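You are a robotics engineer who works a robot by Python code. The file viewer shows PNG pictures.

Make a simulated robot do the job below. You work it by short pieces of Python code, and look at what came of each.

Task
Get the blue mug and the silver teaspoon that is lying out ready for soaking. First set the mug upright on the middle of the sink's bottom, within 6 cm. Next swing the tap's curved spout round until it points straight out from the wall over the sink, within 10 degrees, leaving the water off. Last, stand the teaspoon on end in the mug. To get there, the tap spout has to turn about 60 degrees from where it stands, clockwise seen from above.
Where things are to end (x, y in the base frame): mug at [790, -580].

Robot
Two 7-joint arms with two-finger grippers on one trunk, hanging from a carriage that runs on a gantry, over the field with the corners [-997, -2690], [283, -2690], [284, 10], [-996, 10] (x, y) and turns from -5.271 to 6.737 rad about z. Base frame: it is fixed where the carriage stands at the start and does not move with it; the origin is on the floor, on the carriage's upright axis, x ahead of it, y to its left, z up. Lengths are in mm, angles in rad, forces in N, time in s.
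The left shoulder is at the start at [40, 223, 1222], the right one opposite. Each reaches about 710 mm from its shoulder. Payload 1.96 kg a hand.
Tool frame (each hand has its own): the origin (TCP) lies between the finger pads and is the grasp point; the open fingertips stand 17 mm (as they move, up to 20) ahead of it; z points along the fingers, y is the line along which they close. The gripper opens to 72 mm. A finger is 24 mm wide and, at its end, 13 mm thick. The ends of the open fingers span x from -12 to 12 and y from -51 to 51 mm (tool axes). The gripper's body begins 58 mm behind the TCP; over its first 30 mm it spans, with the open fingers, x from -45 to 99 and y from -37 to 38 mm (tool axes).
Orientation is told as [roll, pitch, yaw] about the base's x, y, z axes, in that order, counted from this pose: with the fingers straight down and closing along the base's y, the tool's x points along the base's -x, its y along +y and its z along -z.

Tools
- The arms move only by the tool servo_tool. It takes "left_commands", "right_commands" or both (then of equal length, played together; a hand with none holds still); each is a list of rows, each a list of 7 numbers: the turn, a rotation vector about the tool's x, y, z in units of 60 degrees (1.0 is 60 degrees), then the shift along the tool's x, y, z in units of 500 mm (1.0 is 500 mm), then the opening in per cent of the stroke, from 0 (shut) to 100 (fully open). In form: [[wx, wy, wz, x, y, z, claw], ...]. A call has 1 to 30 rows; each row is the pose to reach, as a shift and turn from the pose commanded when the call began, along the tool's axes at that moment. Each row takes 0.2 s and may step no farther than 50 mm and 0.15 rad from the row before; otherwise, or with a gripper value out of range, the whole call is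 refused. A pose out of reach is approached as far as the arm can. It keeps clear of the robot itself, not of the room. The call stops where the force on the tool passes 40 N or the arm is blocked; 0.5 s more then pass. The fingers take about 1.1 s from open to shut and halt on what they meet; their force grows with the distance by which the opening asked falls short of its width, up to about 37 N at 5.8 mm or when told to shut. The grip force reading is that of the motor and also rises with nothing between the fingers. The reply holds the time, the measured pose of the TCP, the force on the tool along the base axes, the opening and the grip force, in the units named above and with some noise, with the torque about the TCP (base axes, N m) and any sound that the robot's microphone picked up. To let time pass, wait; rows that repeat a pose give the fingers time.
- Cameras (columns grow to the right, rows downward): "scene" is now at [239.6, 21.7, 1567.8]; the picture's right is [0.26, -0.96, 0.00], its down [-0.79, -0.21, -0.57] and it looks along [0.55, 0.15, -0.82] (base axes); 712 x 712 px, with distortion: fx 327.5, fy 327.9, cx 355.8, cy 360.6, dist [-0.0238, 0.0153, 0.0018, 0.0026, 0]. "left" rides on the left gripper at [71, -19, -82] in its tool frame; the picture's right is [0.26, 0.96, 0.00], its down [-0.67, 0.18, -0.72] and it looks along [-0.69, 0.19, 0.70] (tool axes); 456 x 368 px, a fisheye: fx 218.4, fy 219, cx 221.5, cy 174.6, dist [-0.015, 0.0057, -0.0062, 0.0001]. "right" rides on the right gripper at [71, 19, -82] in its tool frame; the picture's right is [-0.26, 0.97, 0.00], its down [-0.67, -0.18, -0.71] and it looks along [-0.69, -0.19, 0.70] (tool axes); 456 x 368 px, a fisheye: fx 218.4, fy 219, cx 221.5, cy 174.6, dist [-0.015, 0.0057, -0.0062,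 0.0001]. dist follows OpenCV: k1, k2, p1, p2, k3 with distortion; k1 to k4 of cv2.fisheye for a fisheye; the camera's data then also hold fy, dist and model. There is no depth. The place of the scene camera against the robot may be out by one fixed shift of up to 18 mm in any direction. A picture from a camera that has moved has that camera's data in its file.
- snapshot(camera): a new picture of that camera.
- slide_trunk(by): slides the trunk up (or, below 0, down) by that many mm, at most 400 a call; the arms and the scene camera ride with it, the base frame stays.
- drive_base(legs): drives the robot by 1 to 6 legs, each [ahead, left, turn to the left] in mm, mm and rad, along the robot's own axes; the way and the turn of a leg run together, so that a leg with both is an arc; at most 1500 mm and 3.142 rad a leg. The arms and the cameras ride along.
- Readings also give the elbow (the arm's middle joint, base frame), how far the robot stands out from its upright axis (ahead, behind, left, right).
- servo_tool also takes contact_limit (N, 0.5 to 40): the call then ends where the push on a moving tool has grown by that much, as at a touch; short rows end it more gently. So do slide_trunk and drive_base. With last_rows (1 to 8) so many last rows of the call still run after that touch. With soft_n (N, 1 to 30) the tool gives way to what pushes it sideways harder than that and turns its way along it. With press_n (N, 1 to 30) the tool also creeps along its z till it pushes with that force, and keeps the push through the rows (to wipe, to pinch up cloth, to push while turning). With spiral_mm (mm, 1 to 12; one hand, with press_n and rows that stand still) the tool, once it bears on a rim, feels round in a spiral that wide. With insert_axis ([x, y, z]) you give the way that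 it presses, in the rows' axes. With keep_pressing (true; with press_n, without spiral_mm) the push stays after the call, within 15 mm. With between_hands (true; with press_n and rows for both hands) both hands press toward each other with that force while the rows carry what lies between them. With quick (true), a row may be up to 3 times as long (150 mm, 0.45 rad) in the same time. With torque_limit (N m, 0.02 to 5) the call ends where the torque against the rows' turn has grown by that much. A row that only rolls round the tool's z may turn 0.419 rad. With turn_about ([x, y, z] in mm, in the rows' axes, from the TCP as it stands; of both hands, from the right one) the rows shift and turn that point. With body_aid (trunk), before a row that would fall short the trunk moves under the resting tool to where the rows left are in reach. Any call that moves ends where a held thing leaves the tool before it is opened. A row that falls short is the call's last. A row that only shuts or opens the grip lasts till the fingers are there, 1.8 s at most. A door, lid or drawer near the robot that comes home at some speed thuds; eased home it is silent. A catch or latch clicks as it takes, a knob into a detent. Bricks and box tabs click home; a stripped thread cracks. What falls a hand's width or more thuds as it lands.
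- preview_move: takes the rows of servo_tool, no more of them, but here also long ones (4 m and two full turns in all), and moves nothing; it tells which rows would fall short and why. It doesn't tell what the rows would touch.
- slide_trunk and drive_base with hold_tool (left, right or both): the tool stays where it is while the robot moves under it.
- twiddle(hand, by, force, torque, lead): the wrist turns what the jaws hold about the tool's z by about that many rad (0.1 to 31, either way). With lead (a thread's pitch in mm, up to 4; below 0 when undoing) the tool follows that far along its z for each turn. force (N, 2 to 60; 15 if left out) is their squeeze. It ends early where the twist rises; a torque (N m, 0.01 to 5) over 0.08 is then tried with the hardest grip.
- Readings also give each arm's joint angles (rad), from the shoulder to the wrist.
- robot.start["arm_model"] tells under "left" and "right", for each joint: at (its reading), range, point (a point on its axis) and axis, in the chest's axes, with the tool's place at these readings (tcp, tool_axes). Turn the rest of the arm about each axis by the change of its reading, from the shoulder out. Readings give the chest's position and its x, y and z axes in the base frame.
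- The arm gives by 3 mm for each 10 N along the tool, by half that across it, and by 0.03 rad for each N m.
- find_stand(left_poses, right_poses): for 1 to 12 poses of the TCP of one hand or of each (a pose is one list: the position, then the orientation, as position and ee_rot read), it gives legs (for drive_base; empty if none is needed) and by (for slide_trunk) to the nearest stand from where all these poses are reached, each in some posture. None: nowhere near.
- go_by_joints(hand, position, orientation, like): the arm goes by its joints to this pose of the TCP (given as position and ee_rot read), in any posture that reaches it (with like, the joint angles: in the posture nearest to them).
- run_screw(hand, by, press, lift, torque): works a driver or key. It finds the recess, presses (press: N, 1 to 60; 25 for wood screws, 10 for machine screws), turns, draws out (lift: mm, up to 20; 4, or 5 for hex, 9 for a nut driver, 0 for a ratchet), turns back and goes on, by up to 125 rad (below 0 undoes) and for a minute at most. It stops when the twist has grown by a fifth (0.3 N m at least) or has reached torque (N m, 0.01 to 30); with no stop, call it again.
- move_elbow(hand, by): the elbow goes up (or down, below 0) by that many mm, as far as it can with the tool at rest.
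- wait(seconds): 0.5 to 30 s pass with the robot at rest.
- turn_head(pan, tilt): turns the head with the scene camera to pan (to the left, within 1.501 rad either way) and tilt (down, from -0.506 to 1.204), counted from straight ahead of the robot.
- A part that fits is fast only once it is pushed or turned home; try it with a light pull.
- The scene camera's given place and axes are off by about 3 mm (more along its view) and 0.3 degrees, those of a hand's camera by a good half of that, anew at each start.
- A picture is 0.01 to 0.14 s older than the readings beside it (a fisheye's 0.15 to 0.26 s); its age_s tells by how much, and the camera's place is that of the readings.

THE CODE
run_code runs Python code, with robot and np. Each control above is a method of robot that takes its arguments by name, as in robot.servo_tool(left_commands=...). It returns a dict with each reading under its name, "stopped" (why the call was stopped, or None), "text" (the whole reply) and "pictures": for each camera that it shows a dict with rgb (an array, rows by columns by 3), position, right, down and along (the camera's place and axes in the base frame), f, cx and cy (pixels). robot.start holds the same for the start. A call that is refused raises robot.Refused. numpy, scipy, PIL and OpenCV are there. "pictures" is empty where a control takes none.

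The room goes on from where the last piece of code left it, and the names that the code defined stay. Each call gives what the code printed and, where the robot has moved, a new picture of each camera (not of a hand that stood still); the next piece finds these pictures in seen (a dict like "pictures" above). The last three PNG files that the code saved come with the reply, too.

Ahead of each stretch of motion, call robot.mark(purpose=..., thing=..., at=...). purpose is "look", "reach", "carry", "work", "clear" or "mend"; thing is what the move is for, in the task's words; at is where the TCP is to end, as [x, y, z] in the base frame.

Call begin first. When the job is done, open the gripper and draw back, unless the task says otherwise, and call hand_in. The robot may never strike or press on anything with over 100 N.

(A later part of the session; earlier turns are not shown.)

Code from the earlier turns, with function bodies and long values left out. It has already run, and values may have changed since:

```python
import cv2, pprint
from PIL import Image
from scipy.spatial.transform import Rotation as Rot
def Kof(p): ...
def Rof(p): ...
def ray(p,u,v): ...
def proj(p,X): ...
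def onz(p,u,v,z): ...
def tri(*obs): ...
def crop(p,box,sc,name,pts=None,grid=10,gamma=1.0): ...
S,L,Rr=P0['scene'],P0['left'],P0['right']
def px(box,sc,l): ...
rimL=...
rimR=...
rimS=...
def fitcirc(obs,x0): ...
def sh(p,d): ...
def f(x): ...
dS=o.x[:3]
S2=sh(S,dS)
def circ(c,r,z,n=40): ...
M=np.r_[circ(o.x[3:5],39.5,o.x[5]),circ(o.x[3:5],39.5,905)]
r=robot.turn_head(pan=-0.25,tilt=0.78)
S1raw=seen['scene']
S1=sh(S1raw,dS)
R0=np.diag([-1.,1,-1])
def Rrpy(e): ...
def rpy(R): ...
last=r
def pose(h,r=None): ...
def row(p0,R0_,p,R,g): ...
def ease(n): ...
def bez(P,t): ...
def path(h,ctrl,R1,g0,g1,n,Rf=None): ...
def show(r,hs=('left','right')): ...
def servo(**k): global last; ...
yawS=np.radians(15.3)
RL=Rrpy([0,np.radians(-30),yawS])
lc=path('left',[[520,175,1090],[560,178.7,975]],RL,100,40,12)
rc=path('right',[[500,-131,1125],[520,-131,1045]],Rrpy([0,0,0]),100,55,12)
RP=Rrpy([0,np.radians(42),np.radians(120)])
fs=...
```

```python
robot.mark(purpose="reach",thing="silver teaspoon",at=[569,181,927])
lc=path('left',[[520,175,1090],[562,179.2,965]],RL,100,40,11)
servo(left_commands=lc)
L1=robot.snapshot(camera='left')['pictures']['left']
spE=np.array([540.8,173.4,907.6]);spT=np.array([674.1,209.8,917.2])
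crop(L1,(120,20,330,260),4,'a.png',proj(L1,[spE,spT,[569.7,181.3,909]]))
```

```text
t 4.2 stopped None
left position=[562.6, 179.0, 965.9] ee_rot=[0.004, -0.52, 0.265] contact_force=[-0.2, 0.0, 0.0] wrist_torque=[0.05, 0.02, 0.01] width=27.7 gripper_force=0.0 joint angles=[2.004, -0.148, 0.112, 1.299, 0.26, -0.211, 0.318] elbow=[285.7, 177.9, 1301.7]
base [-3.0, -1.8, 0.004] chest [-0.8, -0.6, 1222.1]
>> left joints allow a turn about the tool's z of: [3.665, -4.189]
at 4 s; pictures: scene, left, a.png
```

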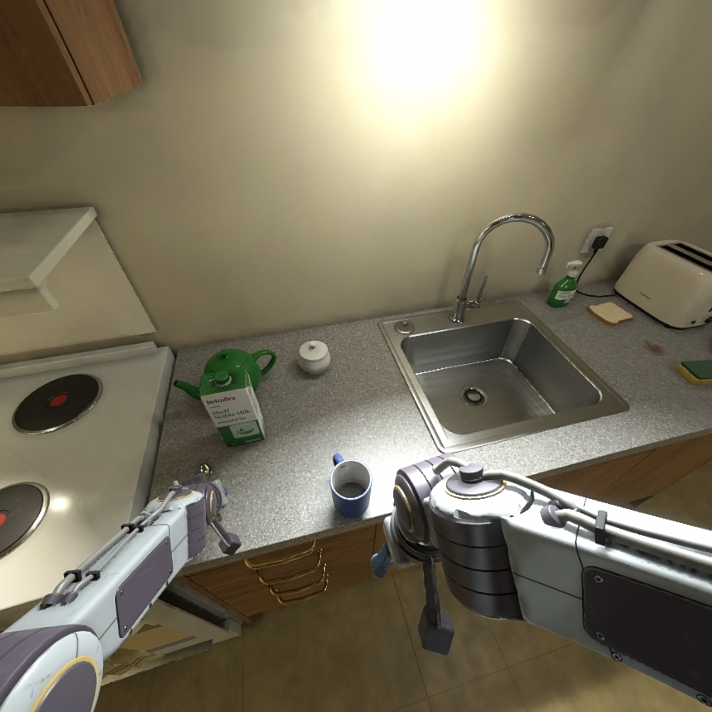

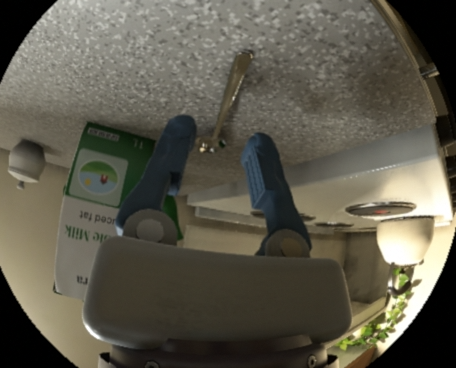

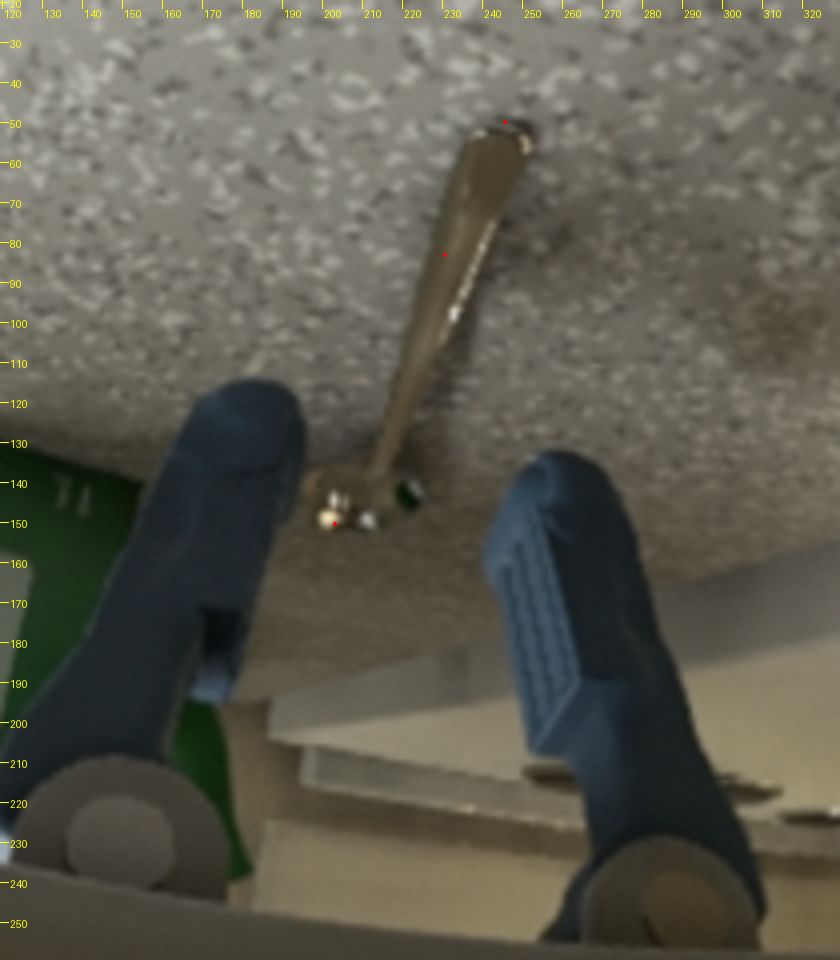

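```python
u_=(spT-spE)*[1,1,0];u_/=np.linalg.norm(u_);n_=np.array([-u_[1],u_[0],0])
def onpl(p,uv,P,n):
    o,d=ray(p,*uv);return o+d*((P-o)@n)/(d@n)
print(tri((L1,245.5,49.7),(L,195.5,133),(Rr,389.3,130)))
print(tri((L1,205,152.5),(L,200,190.8),(Rr,388.7,174.5)))
for uv in px((220,90),6,[(1019,245),(1019,275),(1022,310),(1029,350),(1035,390),(1036,420),(1018,508)]):
    X=onpl(Rr,uv,spE,n_);print('R',round((X-spE)@u_,1),round(X[2],1))
for uv in px((120,20),4,[(503,122),(486,180),(463,245),(440,305),(412,375),(392,435),(378,470)]):
    print([ (round((onz(L1,*uv,z)-spE)@u_,1),round((onz(L1,*uv,z)-spE)@n_,1)) for z in(907,911,915)])
p,R=pose('left')
for uv in px((120,20),4,[(532,495),(497,565),(580,680),(535,750),(485,550),(510,485),(545,455)]):
    X=onpl(L1,uv,p+R[:,1]*14,R[:,1]);print(R.T@(X-p))
crop(L1,(160,100,290,220),8,'a.png',gamma=0.6,pts=proj(L1,[p+R@np.array([x,y,z]) for x in(-12,12) for y in(-14,14) for z in(0,10,20)]))
```

```text
(array([540. , 173.4, 908. ]), [0.5160900470404887, 0.3774847738995451, 0.6904031358933754])
(array([673.5, 209.7, 918.4]), [2.329889214195684, 1.1403669752350654, 1.7896040298917975])
R -1.5 908.8
R 12.6 908.9
R 27.6 911.4
R 42.6 917.3
R 58.3 923.1
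R 72.7 925.3
R 135.8 917.6
[(np.float64(0.6), np.float64(-0.1)), (np.float64(-2.8), np.float64(-0.9)), (np.float64(-6.3), np.float64(-1.8))]
[(np.float64(12.8), np.float64(1.3)), (np.float64(8.8), np.float64(0.4)), (np.float64(4.8), np.float64(-0.5))]
[(np.float64(28.8), np.float64(2.4)), (np.float64(24.1), np.float64(1.4)), (np.float64(19.5), np.float64(0.5))]
[(np.float64(46.6), np.float64(3.3)), (np.float64(41.1), np.float64(2.3)), (np.float64(35.7), np.float64(1.3))]
[(np.float64(72.4), np.float64(4.3)), (np.float64(65.9), np.float64(3.3)), (np.float64(59.3), np.float64(2.2))]
[(np.float64(100.6), np.float64(6.2)), (np.float64(92.8), np.float64(5.1)), (np.float64(85.0), np.float64(4.0))]
[(np.float64(121.2), np.float64(7.0)), (np.float64(112.5), np.float64(5.8)), (np.float64(103.9), np.float64(4.7))]
[ 9.7 14.   9.5]
[-4.  14.  10.6]
[ 13.6  14.  -24.8]
[  1.4  14.  -24.8]
[-7.9 14.  18. ]
[ 3.6 14.  19.4]
[15.  14.  11.2]
at 4 s; pictures: a.png
```

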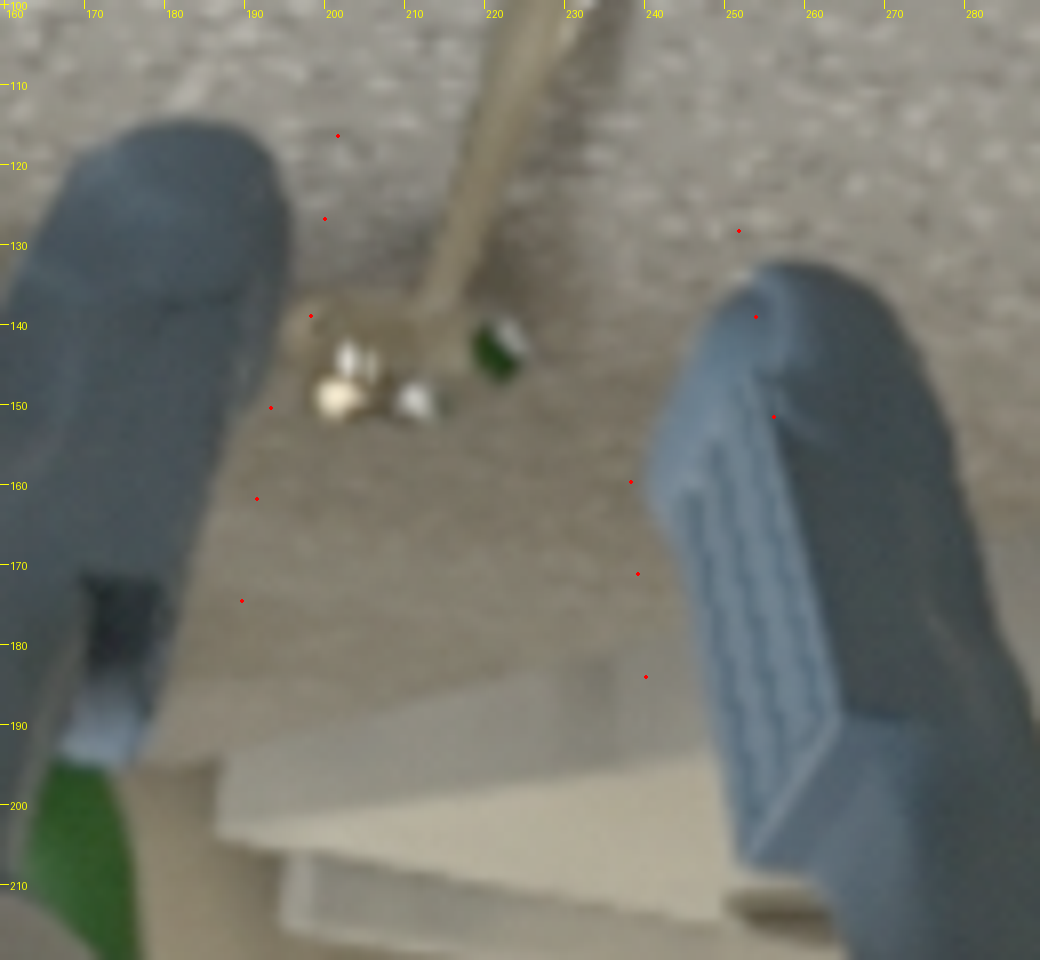

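```python
G=spE+34*u_+1*n_; G[2]=924
robot.mark(purpose="reach",thing="silver teaspoon",at=[float(x) for x in G])
servo(left_commands=path('left',[G+[0,0,15],G],RL,40,36,8),contact_limit=3)
L2=robot.snapshot(camera='left')['pictures']['left']
crop(L2,(150,70,300,220),6,'a.png',gamma=0.7)
```

```text
t 6.6 stopped stopped in row 8 (left hand): the force on the tool changed by as much as was asked; the commanded pose now lies on the row's line, as far along as the tool got
left position=[571.9, 183.8, 930.5] ee_rot=[0.001, -0.528, 0.264] contact_force=[-0.6, 0.1, -0.1] wrist_torque=[0.02, 0.02, 0.0] width=24.9 gripper_force=0.1 joint angles=[1.868, -0.143, 0.086, 1.168, 0.251, -0.197, 0.305] elbow=[293.6, 186.2, 1273.2]
base [-3.0, -1.8, 0.004] chest [-0.8, -0.6, 1221.9]
>> left joints allow a turn about the tool's z of: [3.665, -4.538]
>> stopped in row 8 (left hand): the force on the tool changed by as much as was asked; the commanded pose now lies on the row's line, as far along as the tool got
at 7 s; pictures: scene, left, a.png
```

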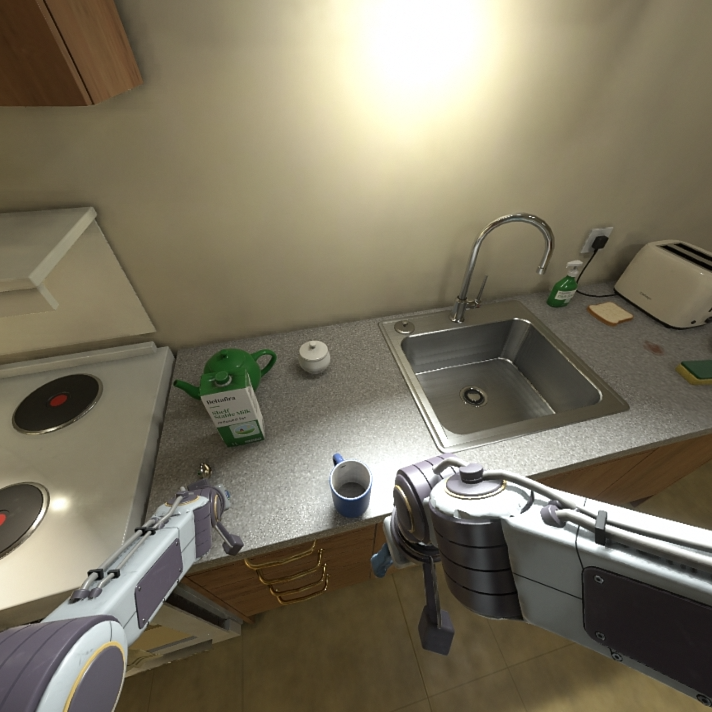

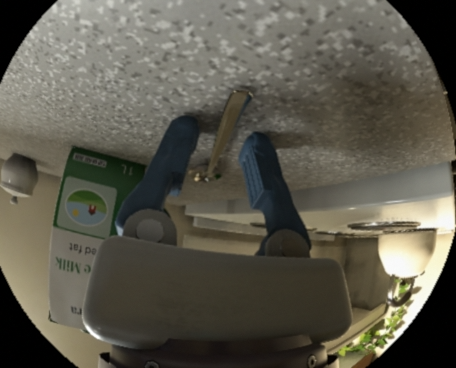

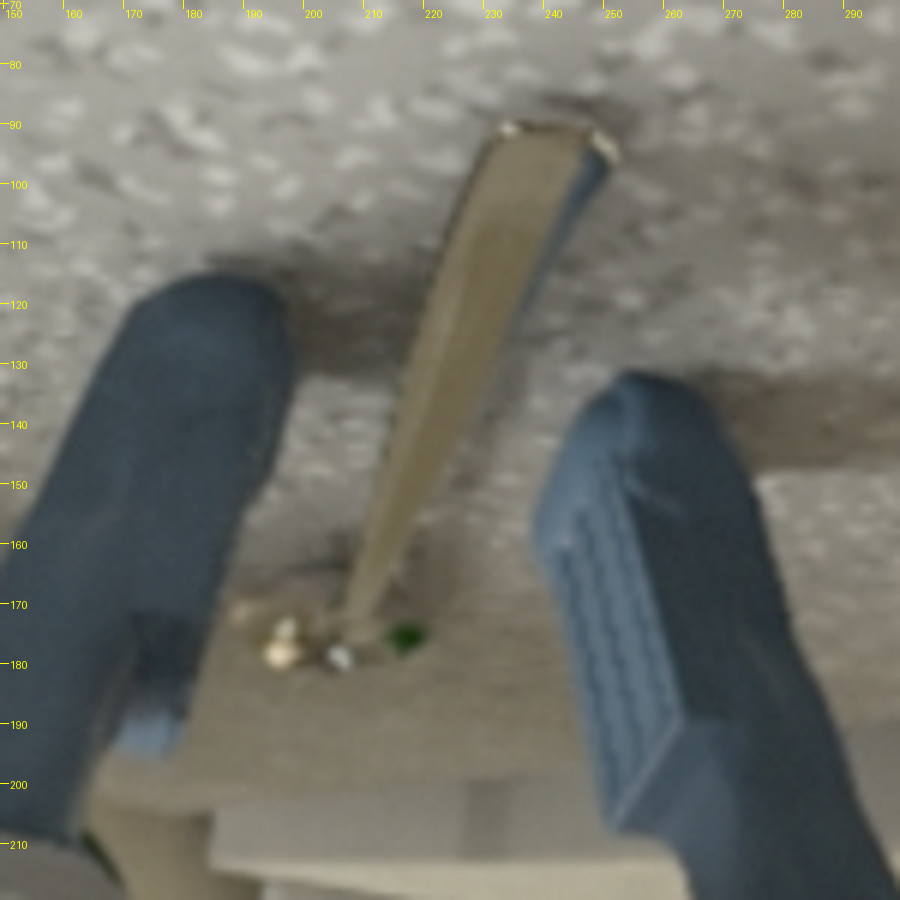

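```python
def ortho(p,xs,ys,z):
    X,Y=np.meshgrid(xs,ys,indexing='ij'); uv=proj(p,np.c_[X.ravel(),Y.ravel(),np.full(X.size,z)]).astype(np.float32)
    return cv2.remap(p['rgb'],uv[:,0].reshape(X.shape),uv[:,1].reshape(X.shape),cv2.INTER_CUBIC)
def hp(a):
    a=a.astype(np.float32).mean(2); return cv2.GaussianBlur(a,(0,0),1.5)-cv2.GaussianBlur(a,(0,0),8)
xs=np.arange(490,535,.5);ys=np.arange(110,220,.5)
for z in np.arange(902,913,1.):
    a=hp(ortho(L1,xs,ys,z));b=hp(ortho(L2,xs,ys,z))
    m=cv2.matchTemplate(a,b[8:-8,8:-8],cv2.TM_CCOEFF_NORMED);print(z,round(float(m[8,8]),2),round(float(m.max()),3),np.array(np.unravel_index(m.argmax(),m.shape))-8)
print(tri((L1,239,52.5),(L2,234,91)),tri((L1,251,56),(L2,250.5,94.5)))
```

```text
902.0 -0.19 0.328 [8 8]
903.0 -0.19 0.318 [8 8]
904.0 -0.19 0.304 [8 8]
905.0 -0.18 0.285 [8 8]
906.0 -0.18 0.263 [8 8]
907.0 -0.17 0.245 [8 8]
908.0 -0.16 0.23 [8 8]
909.0 -0.15 0.215 [8 8]
910.0 -0.14 0.201 [8 8]
911.0 -0.14 0.191 [8 8]
912.0 -0.13 0.185 [8 8]
(array([537.4, 168.7, 916.1]), [0.6390783276976214, 0.6390783276975133]) (array([536.3, 175.1, 915.3]), [0.7049441584841982, 0.7049441584841598])
at 7 s; pictures: none, as the robot has not moved
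```

```python
L3=robot.snapshot(camera='left')['pictures']['left']
for q in(L1,L2,L3):print(q['position'],np.round(q['along'],4).tolist(),q['age_s'])
print(np.abs(L3['rgb'].astype(float)-L2['rgb']).mean())
xs=np.arange(480,540,.5);ys=np.arange(120,220,.5)
for z in np.arange(900,917,2.):
    a=hp(ortho(L1,xs,ys,z));b=hp(ortho(L3,xs,ys,z))
    m=cv2.matchTemplate(a,b[24:-24,24:-24],cv2.TM_CCOEFF_NORMED);print(z,round(float(m.max()),3),(np.array(np.unravel_index(m.argmax(),m.shape))-24)/2)
xs=np.arange(460,600,.25);ys=np.arange(110,240,.25)
Image.fromarray(np.hstack([ortho(L1,xs,ys,906),ortho(L3,xs,ys,906)])).save('a.png')
```

```text
[469.6 133.8 999.4] [0.8649, 0.4288, -0.2608] 0.191
[478.6 139.9 965.2] [0.8671, 0.4285, -0.2539] 0.186
[478.6 139.9 965.2] [0.8671, 0.4285, -0.2539] 0.186
2.601542636028477
900.0 0.787 [7.  2.5]
902.0 0.787 [7.5 2. ]
904.0 0.784 [7.  2.5]
906.0 0.778 [7.5 2. ]
908.0 0.769 [7.5 2. ]
910.0 0.761 [7.5 2. ]
912.0 0.755 [8. 1.]
914.0 0.749 [ 9.  -0.5]
916.0 0.753 [8.5 0.5]
at 7 s; pictures: a.png
```

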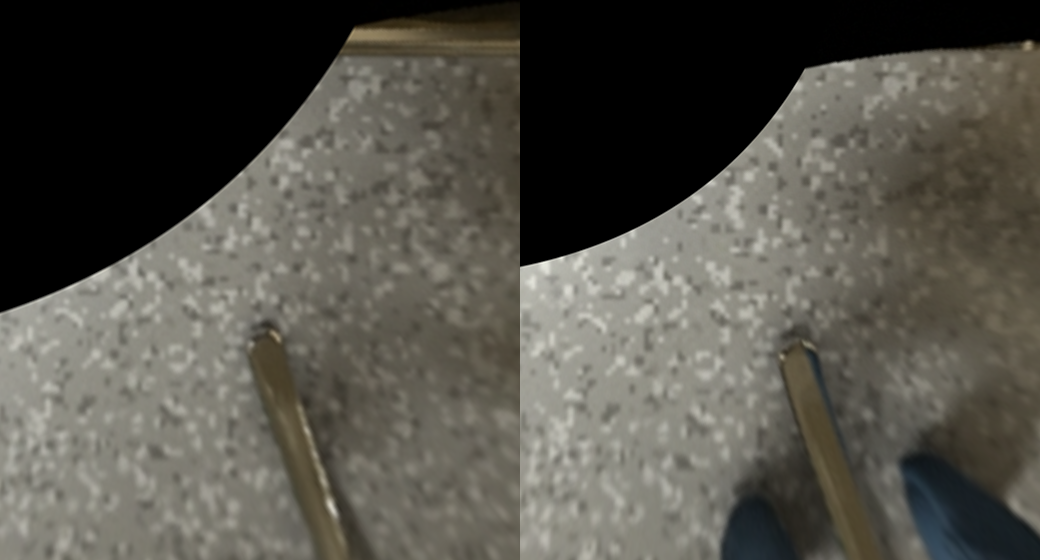

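```python
for xs,ys in((np.arange(505,535,.25),np.arange(165,225,.25)),(np.arange(538,578,.25),np.arange(115,165,.25))):
  for z in np.arange(903,915,1.5):
    a=hp(ortho(L1,xs,ys,z));b=hp(ortho(L3,xs,ys,z))
    m=cv2.matchTemplate(a,b[24:-24,24:-24],cv2.TM_CCOEFF_NORMED);print(z,round(float(m.max()),3),(np.array(np.unravel_index(m.argmax(),m.shape))-24)/4)
```

```text
903.0 0.689 [-1.  -3.5]
904.5 0.742 [-0.8 -3.2]
906.0 0.802 [-0.5 -3. ]
907.5 0.852 [-0.5 -2.8]
909.0 0.9 [-0.2 -2.2]
910.5 0.921 [ 0. -2.]
912.0 0.931 [ 0.2 -1.5]
913.5 0.914 [ 0.8 -1. ]
903.0 0.8 [-3. -1.]
904.5 0.839 [-2.5 -1.2]
906.0 0.886 [-1.8 -1.2]
907.5 0.93 [-1.2 -1.2]
909.0 0.962 [-0.8 -1.5]
910.5 0.989 [ 0.  -1.5]
912.0 0.985 [ 0.5 -1.5]
913.5 0.961 [ 1.2 -1.8]
at 7 s; pictures: none, as the robot has not moved
```

```python
servo(left_commands=[[0,0,0,0,0,0,0]])
L4=robot.snapshot(camera='left')['pictures']['left']; gripL=pose('left')
crop(L4,(150,70,300,220),6,'a.png',gamma=0.7)
```

```text
t 7.8 stopped None
left position=[574.5, 183.7, 932.9] ee_rot=[-0.003, -0.534, 0.266] contact_force=[-0.7, -0.2, 5.2] wrist_torque=[0.0, -0.04, 0.0] width=0.3 gripper_force=32.4 joint angles=[1.871, -0.145, 0.087, 1.166, 0.251, -0.201, 0.304] elbow=[294.5, 184.0, 1269.1]
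base [-3.0, -1.8, 0.004] chest [-0.5, -0.5, 1222.1]
>> left joints allow a turn about the tool's z of: [3.665, -4.538]
at 8 s; pictures: scene, left, a.png
```

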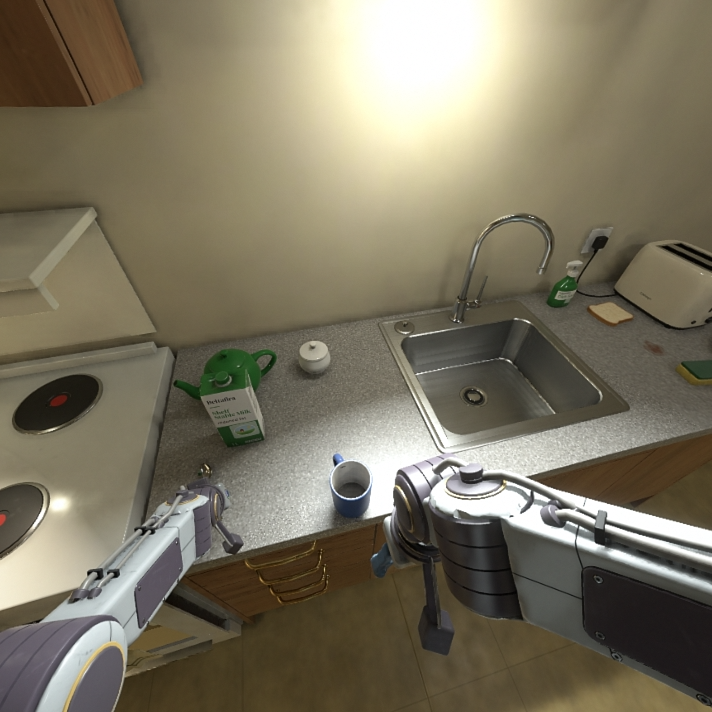

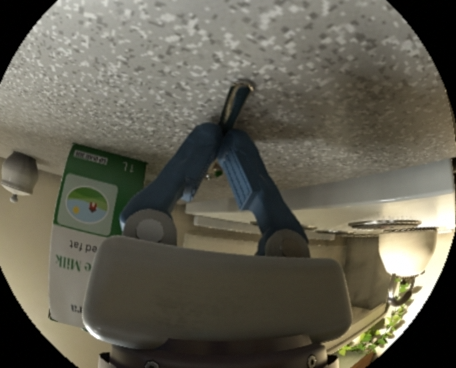

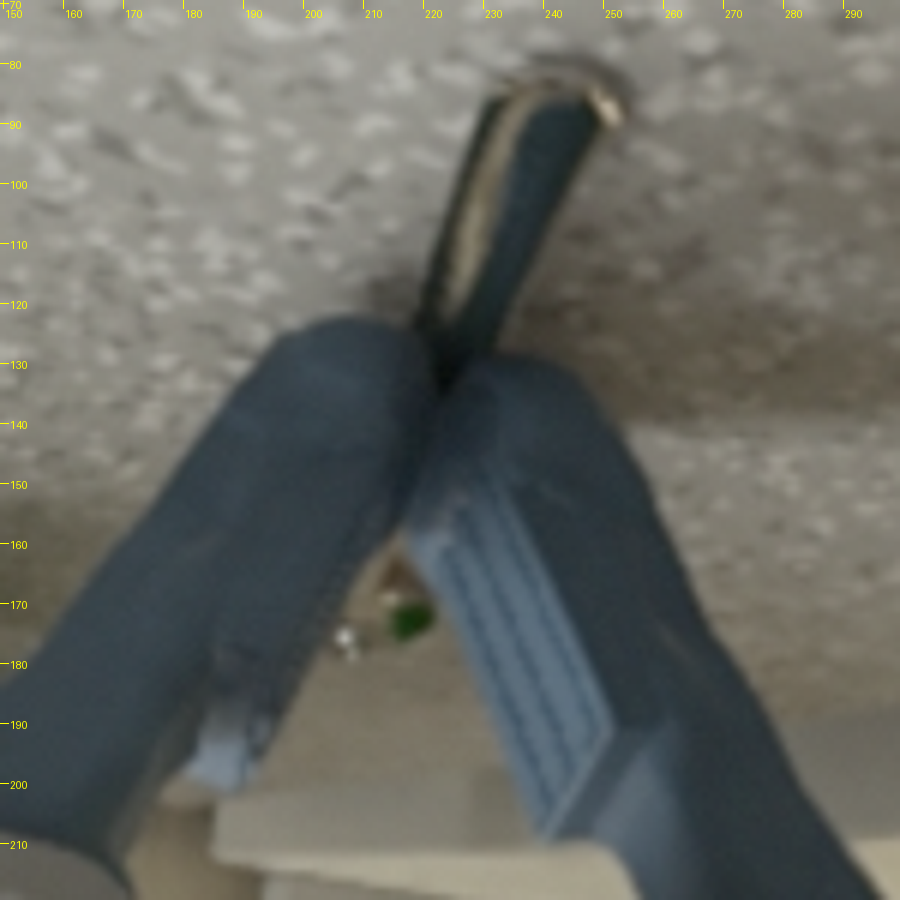

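```python
def avg(cam,n=6):
    ps=[robot.snapshot(camera=cam)['pictures'][cam] for _ in range(n)]
    q=dict(ps[-1]); q['rgb']=np.mean([p['rgb'] for p in ps],0).round().astype(np.uint8); return q
R4=avg('right')
crop(R4,(365,105,425,185),12,'a.png',grid=5)
crop(Rr,(365,105,425,185),12,'b.png',grid=5,pts=proj(Rr,[np.r_[(spE+s_*u_)[:2],z] for s_ in range(0,141,10) for z in(908,918)]))
def ortho2(p,O,a,b,sa,sb):
    A,B=np.meshgrid(sa,sb,indexing='ij'); uv=proj(p,O+A.ravel()[:,None]*a+B.ravel()[:,None]*b).astype(np.float32)
    return cv2.remap(p['rgb'],uv[:,0].reshape(A.shape),uv[:,1].reshape(A.shape),cv2.INTER_CUBIC)
O=np.r_[spE[:2],910]
Image.fromarray(np.hstack([ortho2(q,O,u_,n_,np.arange(-20,180,.2),np.arange(-20,35,.2)) for q in(L,L1,L3,S2,S1)])).save('c.png')
```

```text
at 8 s; pictures: a.png, b.png, c.png
```

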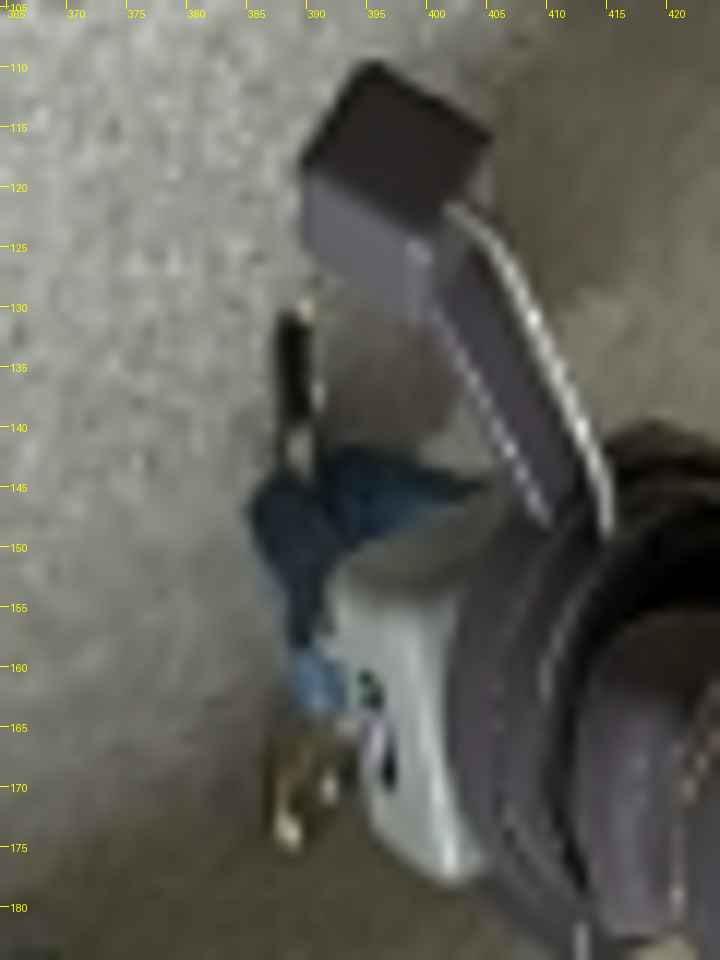

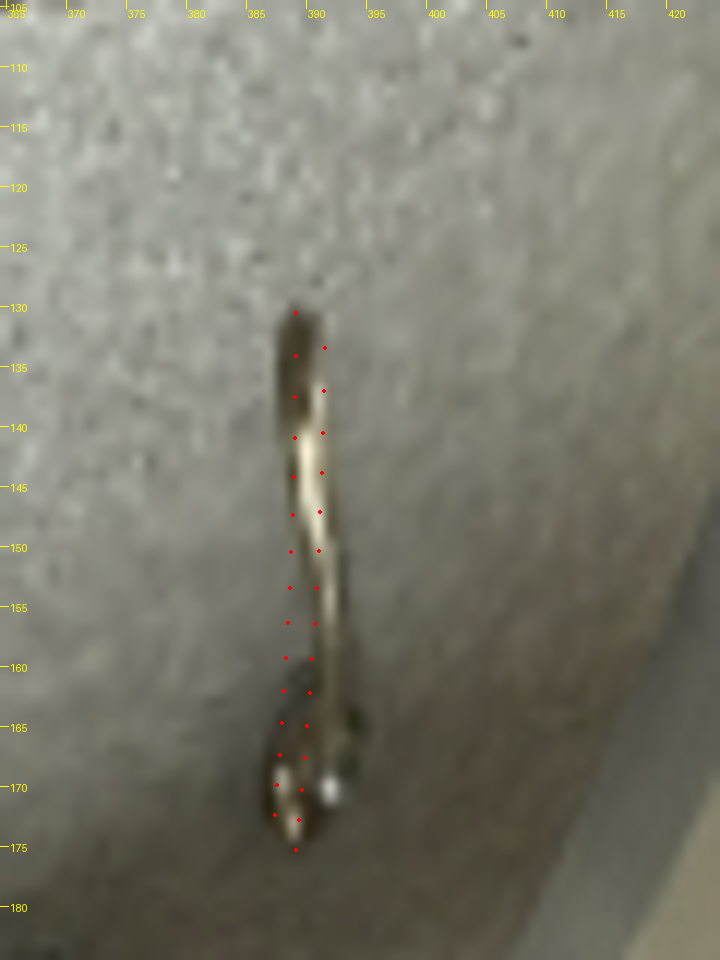

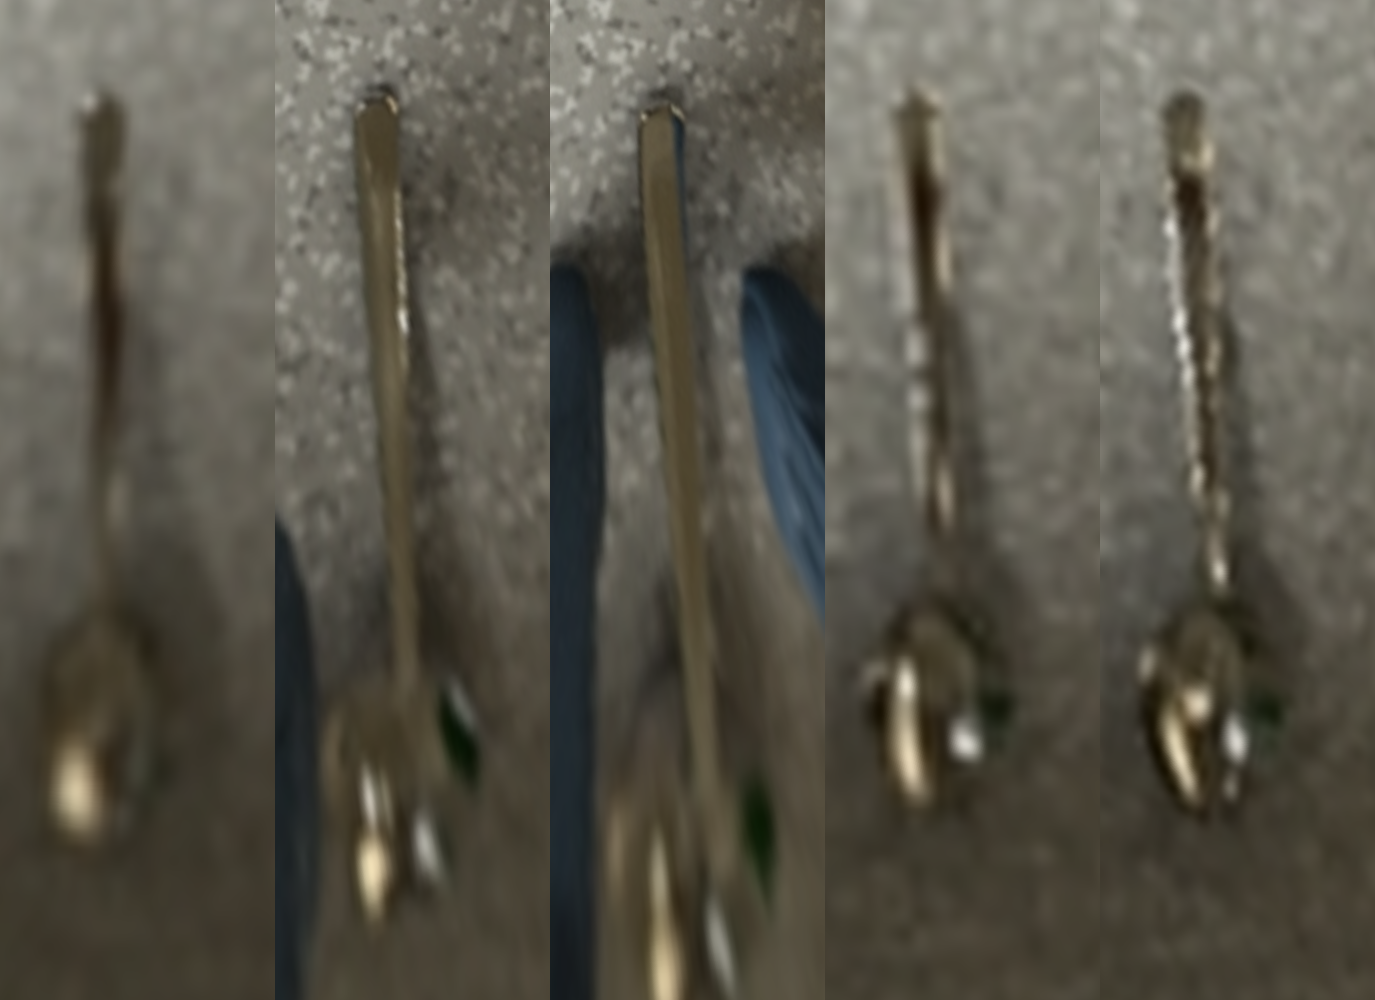

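```python
robot.mark(purpose="mend",thing="silver teaspoon",at=[589,188,931])
p,R=pose('left')
def rel(R,d,g): return [0,0,0,*(R.T@np.array(d,float)/500),g]
servo(left_commands=[rel(R,[0,0,0],30),rel(R,5*u_+[0,0,3],30),rel(R,13*u_+[0,0,3],30),rel(R,17*u_+[0,0,0.7],30),rel(R,17*u_+[0,0,0.7],0)])
L5=avg('left',3); gripL=pose('left')
crop(L5,(150,50,300,220),6,'a.png',gamma=0.7)
crop(avg('right',3),(365,105,425,185),12,'b.png',grid=5)
```

```text
t 10.8 stopped None
left position=[589.5, 187.4, 931.1] ee_rot=[-0.001, -0.528, 0.265] contact_force=[-0.4, -0.1, 0.1] wrist_torque=[0.02, 0.03, 0.0] width=6.4 gripper_force=36.2 joint angles=[1.812, -0.136, 0.066, 1.037, 0.241, -0.271, 0.281] elbow=[295.4, 183.6, 1255.5]
base [-3.0, -1.8, 0.004] chest [-0.8, -0.6, 1222.1]
>> left joints allow a turn about the tool's z of: [3.84, -4.712]
at 11 s; pictures: scene, left, a.png, b.png
```

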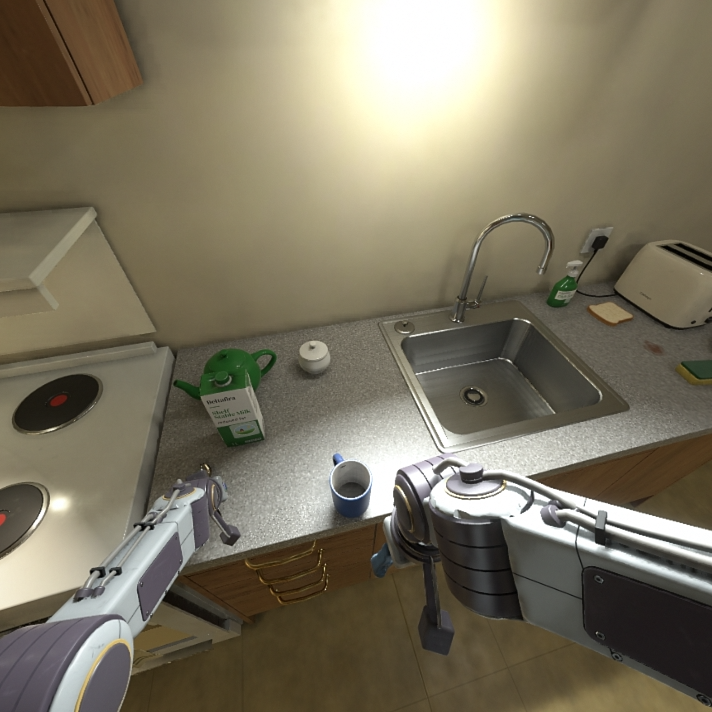

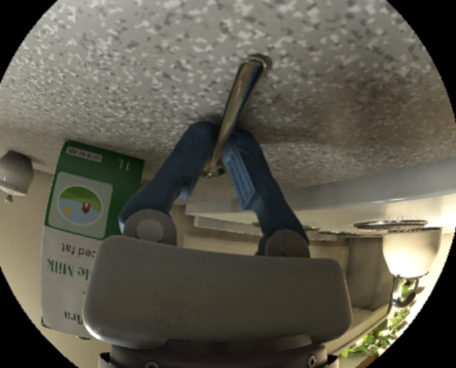

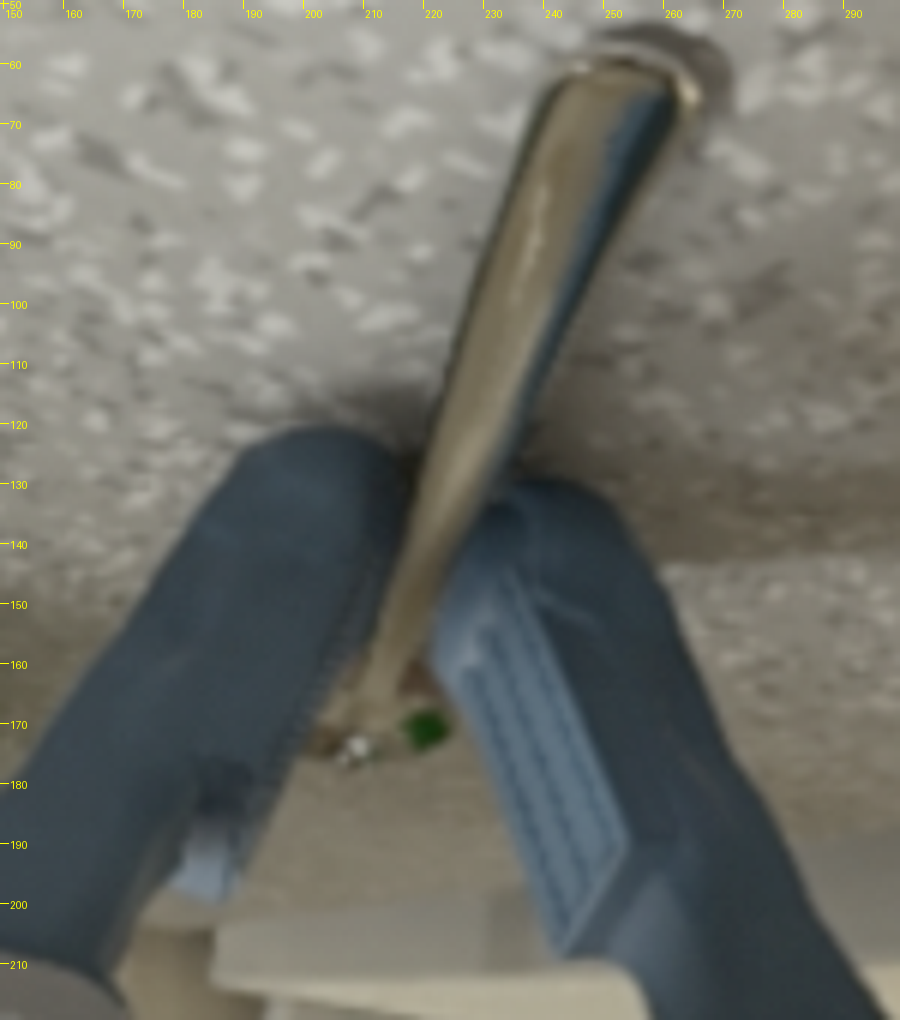

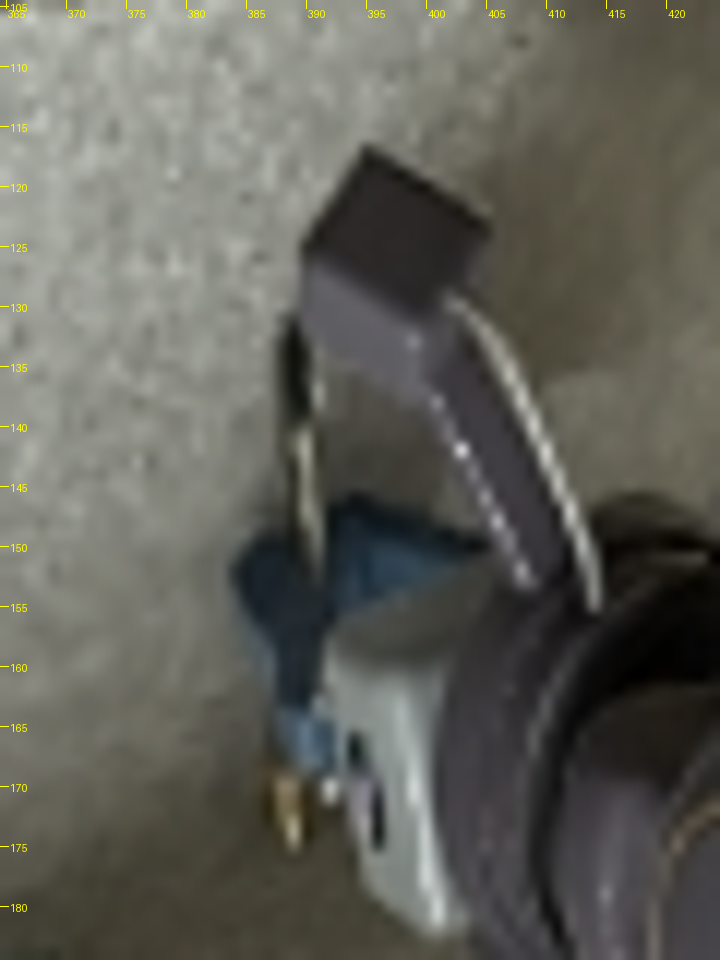

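```python
p,R=pose('left'); tipT=R.T@(np.array([674,210.5,920])-p); endT=R.T@(np.array([540.8,174,912])-p); print(tipT,endT)
robot.mark(purpose="carry",thing="silver teaspoon",at=[440,215,1150])
servo(left_commands=path('left',[[589,187,1060],[440,215,1150]],Rrpy([0,np.radians(-25),0.3]),0,0,11))
robot.mark(purpose="reach",thing="blue mug",at=[520,-134,989])
RM=Rrpy([np.radians(12),0,0])
servo(right_commands=path('right',[[505,-138,1130],[520,-137,1045]],RM,100,55,10))
R5=avg('right',3);L6=avg('left',3)
crop(R5,(130,10,380,220),4,'a.png',proj(R5,np.r_[circ([520,-93.5],37.5,1001),circ([520,-93.5],36,910)]),gamma=0.8)
crop(L6,(150,50,300,220),4,'b.png',proj(L6,[pose('left')[0]+pose('left')[1]@t for t in(tipT,endT)]),gamma=0.7)
```

```text
[-70.1   0.2  53.7] [53.3 -0.2 -8.9]
t 13.6 stopped None
left position=[440.7, 216.0, 1149.3] ee_rot=[-0.003, -0.436, 0.3] contact_force=[-0.7, -0.7, -0.8] wrist_torque=[-0.03, 0.0, -0.04] width=6.4 gripper_force=36.2 joint angles=[2.826, 0.005, 0.162, 1.962, 0.262, -0.452, 0.276] elbow=[146.6, 217.7, 1463.8]
base [-3.0, -1.8, 0.004] chest [-0.8, -0.6, 1222.1]
>> left joints allow a turn about the tool's z of: [2.269, -2.967]
t 16.1 stopped None
right position=[520.5, -136.3, 1045.2] ee_rot=[0.207, 0.0, 0.003] contact_force=[-0.4, -0.4, -0.2] wrist_torque=[0.0, -0.01, 0.0] width=41.0 gripper_force=0.0 joint angles=[2.079, 0.077, 0.431, 1.082, 0.375, -0.981, -0.173] elbow=[280.8, -229.4, 1327.0]
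base [-3.0, -1.8, 0.004] chest [-0.8, -0.7, 1222.1]
>> right joints allow a turn about the tool's z of: [4.189, -4.363]
at 16 s; pictures: scene, right, left, a.png, b.png
```

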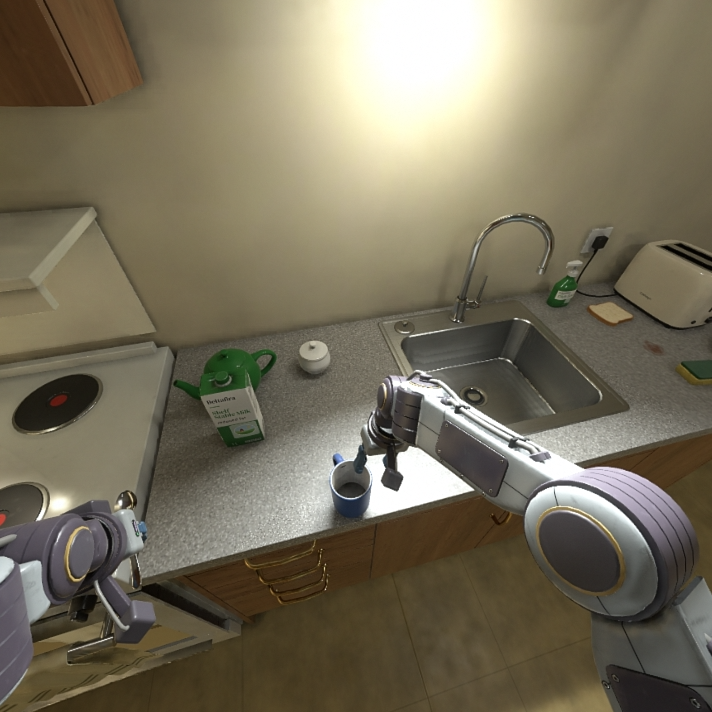

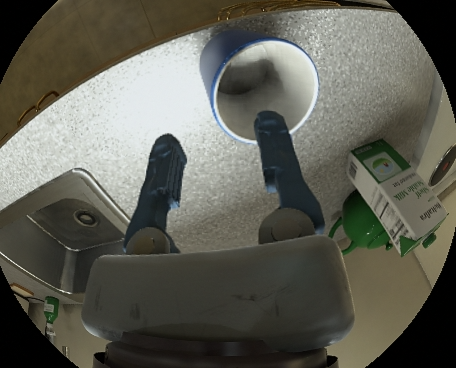

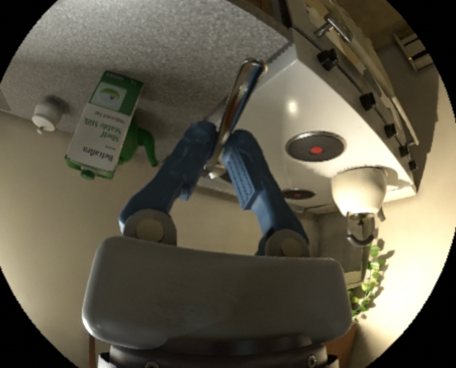

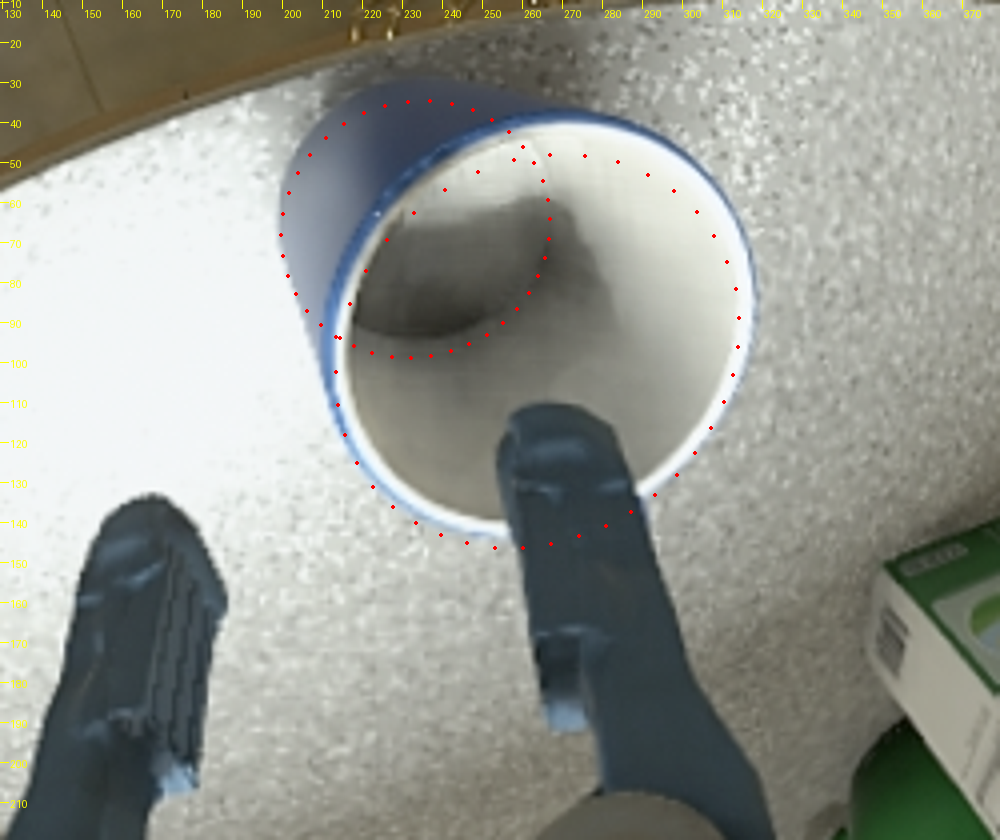

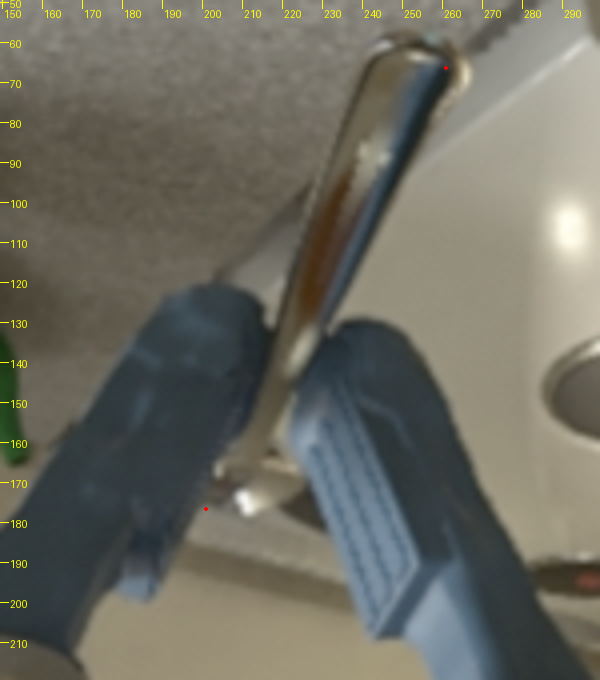

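```python
rim5=px((130,10),4,[(580,122),(500,132),(440,165),(385,218),(348,285),(334,360),(347,432),(395,498),(450,528),(500,535),(660,487),(720,410),(750,330),(745,245),(710,180),(650,135)])
for obs in([(R5,rim5),(Rr,rimR)],[(R5,rim5),(L,rimL)],[(R5,rim5),(Rr,rimR),(L,rimL),(S2,rimS)]): print(fitcirc(obs,[520,-93,1003,38]))
```

```text
(array([ 513. ,  -93.6, 1007.2,   36.9]), np.float64(0.6788050074505976))
(array([ 516.5,  -91.8, 1002.6,   37.9]), np.float64(1.338288783611893))
(array([ 517.4,  -92.3, 1002.7,   37.8]), np.float64(1.46370093646618))
at 16 s; pictures: none, as the robot has not moved
```

```python
robot.mark(purpose="reach",thing="blue mug",at=[514.5,-133.2,990])
rows=path('right',[[514.5,-133.2,1020],[514.5,-133.2,990]],RM,55,40,5)
rows+=[rows[-1][:6]+[0]]
servo(right_commands=rows)
R6=avg('right',3); gripR=pose('right')
crop(R6,(130,10,400,260),4,'a.png',proj(R6,np.r_[circ([514.5,-93],37.2,1005.5),circ([514.5,-93],36,910)]),gamma=0.8)
```

```text
t 19.3 stopped None
right position=[512.6, -132.9, 990.0] ee_rot=[0.211, 0.002, -0.003] contact_force=[0.3, 0.2, 1.3] wrist_torque=[-0.08, 0.03, 0.02] width=5.1 gripper_force=36.1 joint angles=[1.969, 0.082, 0.438, 1.103, 0.346, -0.855, -0.162] elbow=[290.2, -230.9, 1301.0]
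base [-3.0, -1.8, 0.004] chest [-1.0, -0.6, 1222.1]
>> right joints allow a turn about the tool's z of: [4.189, -4.363]
at 19 s; pictures: scene, right, a.png
```

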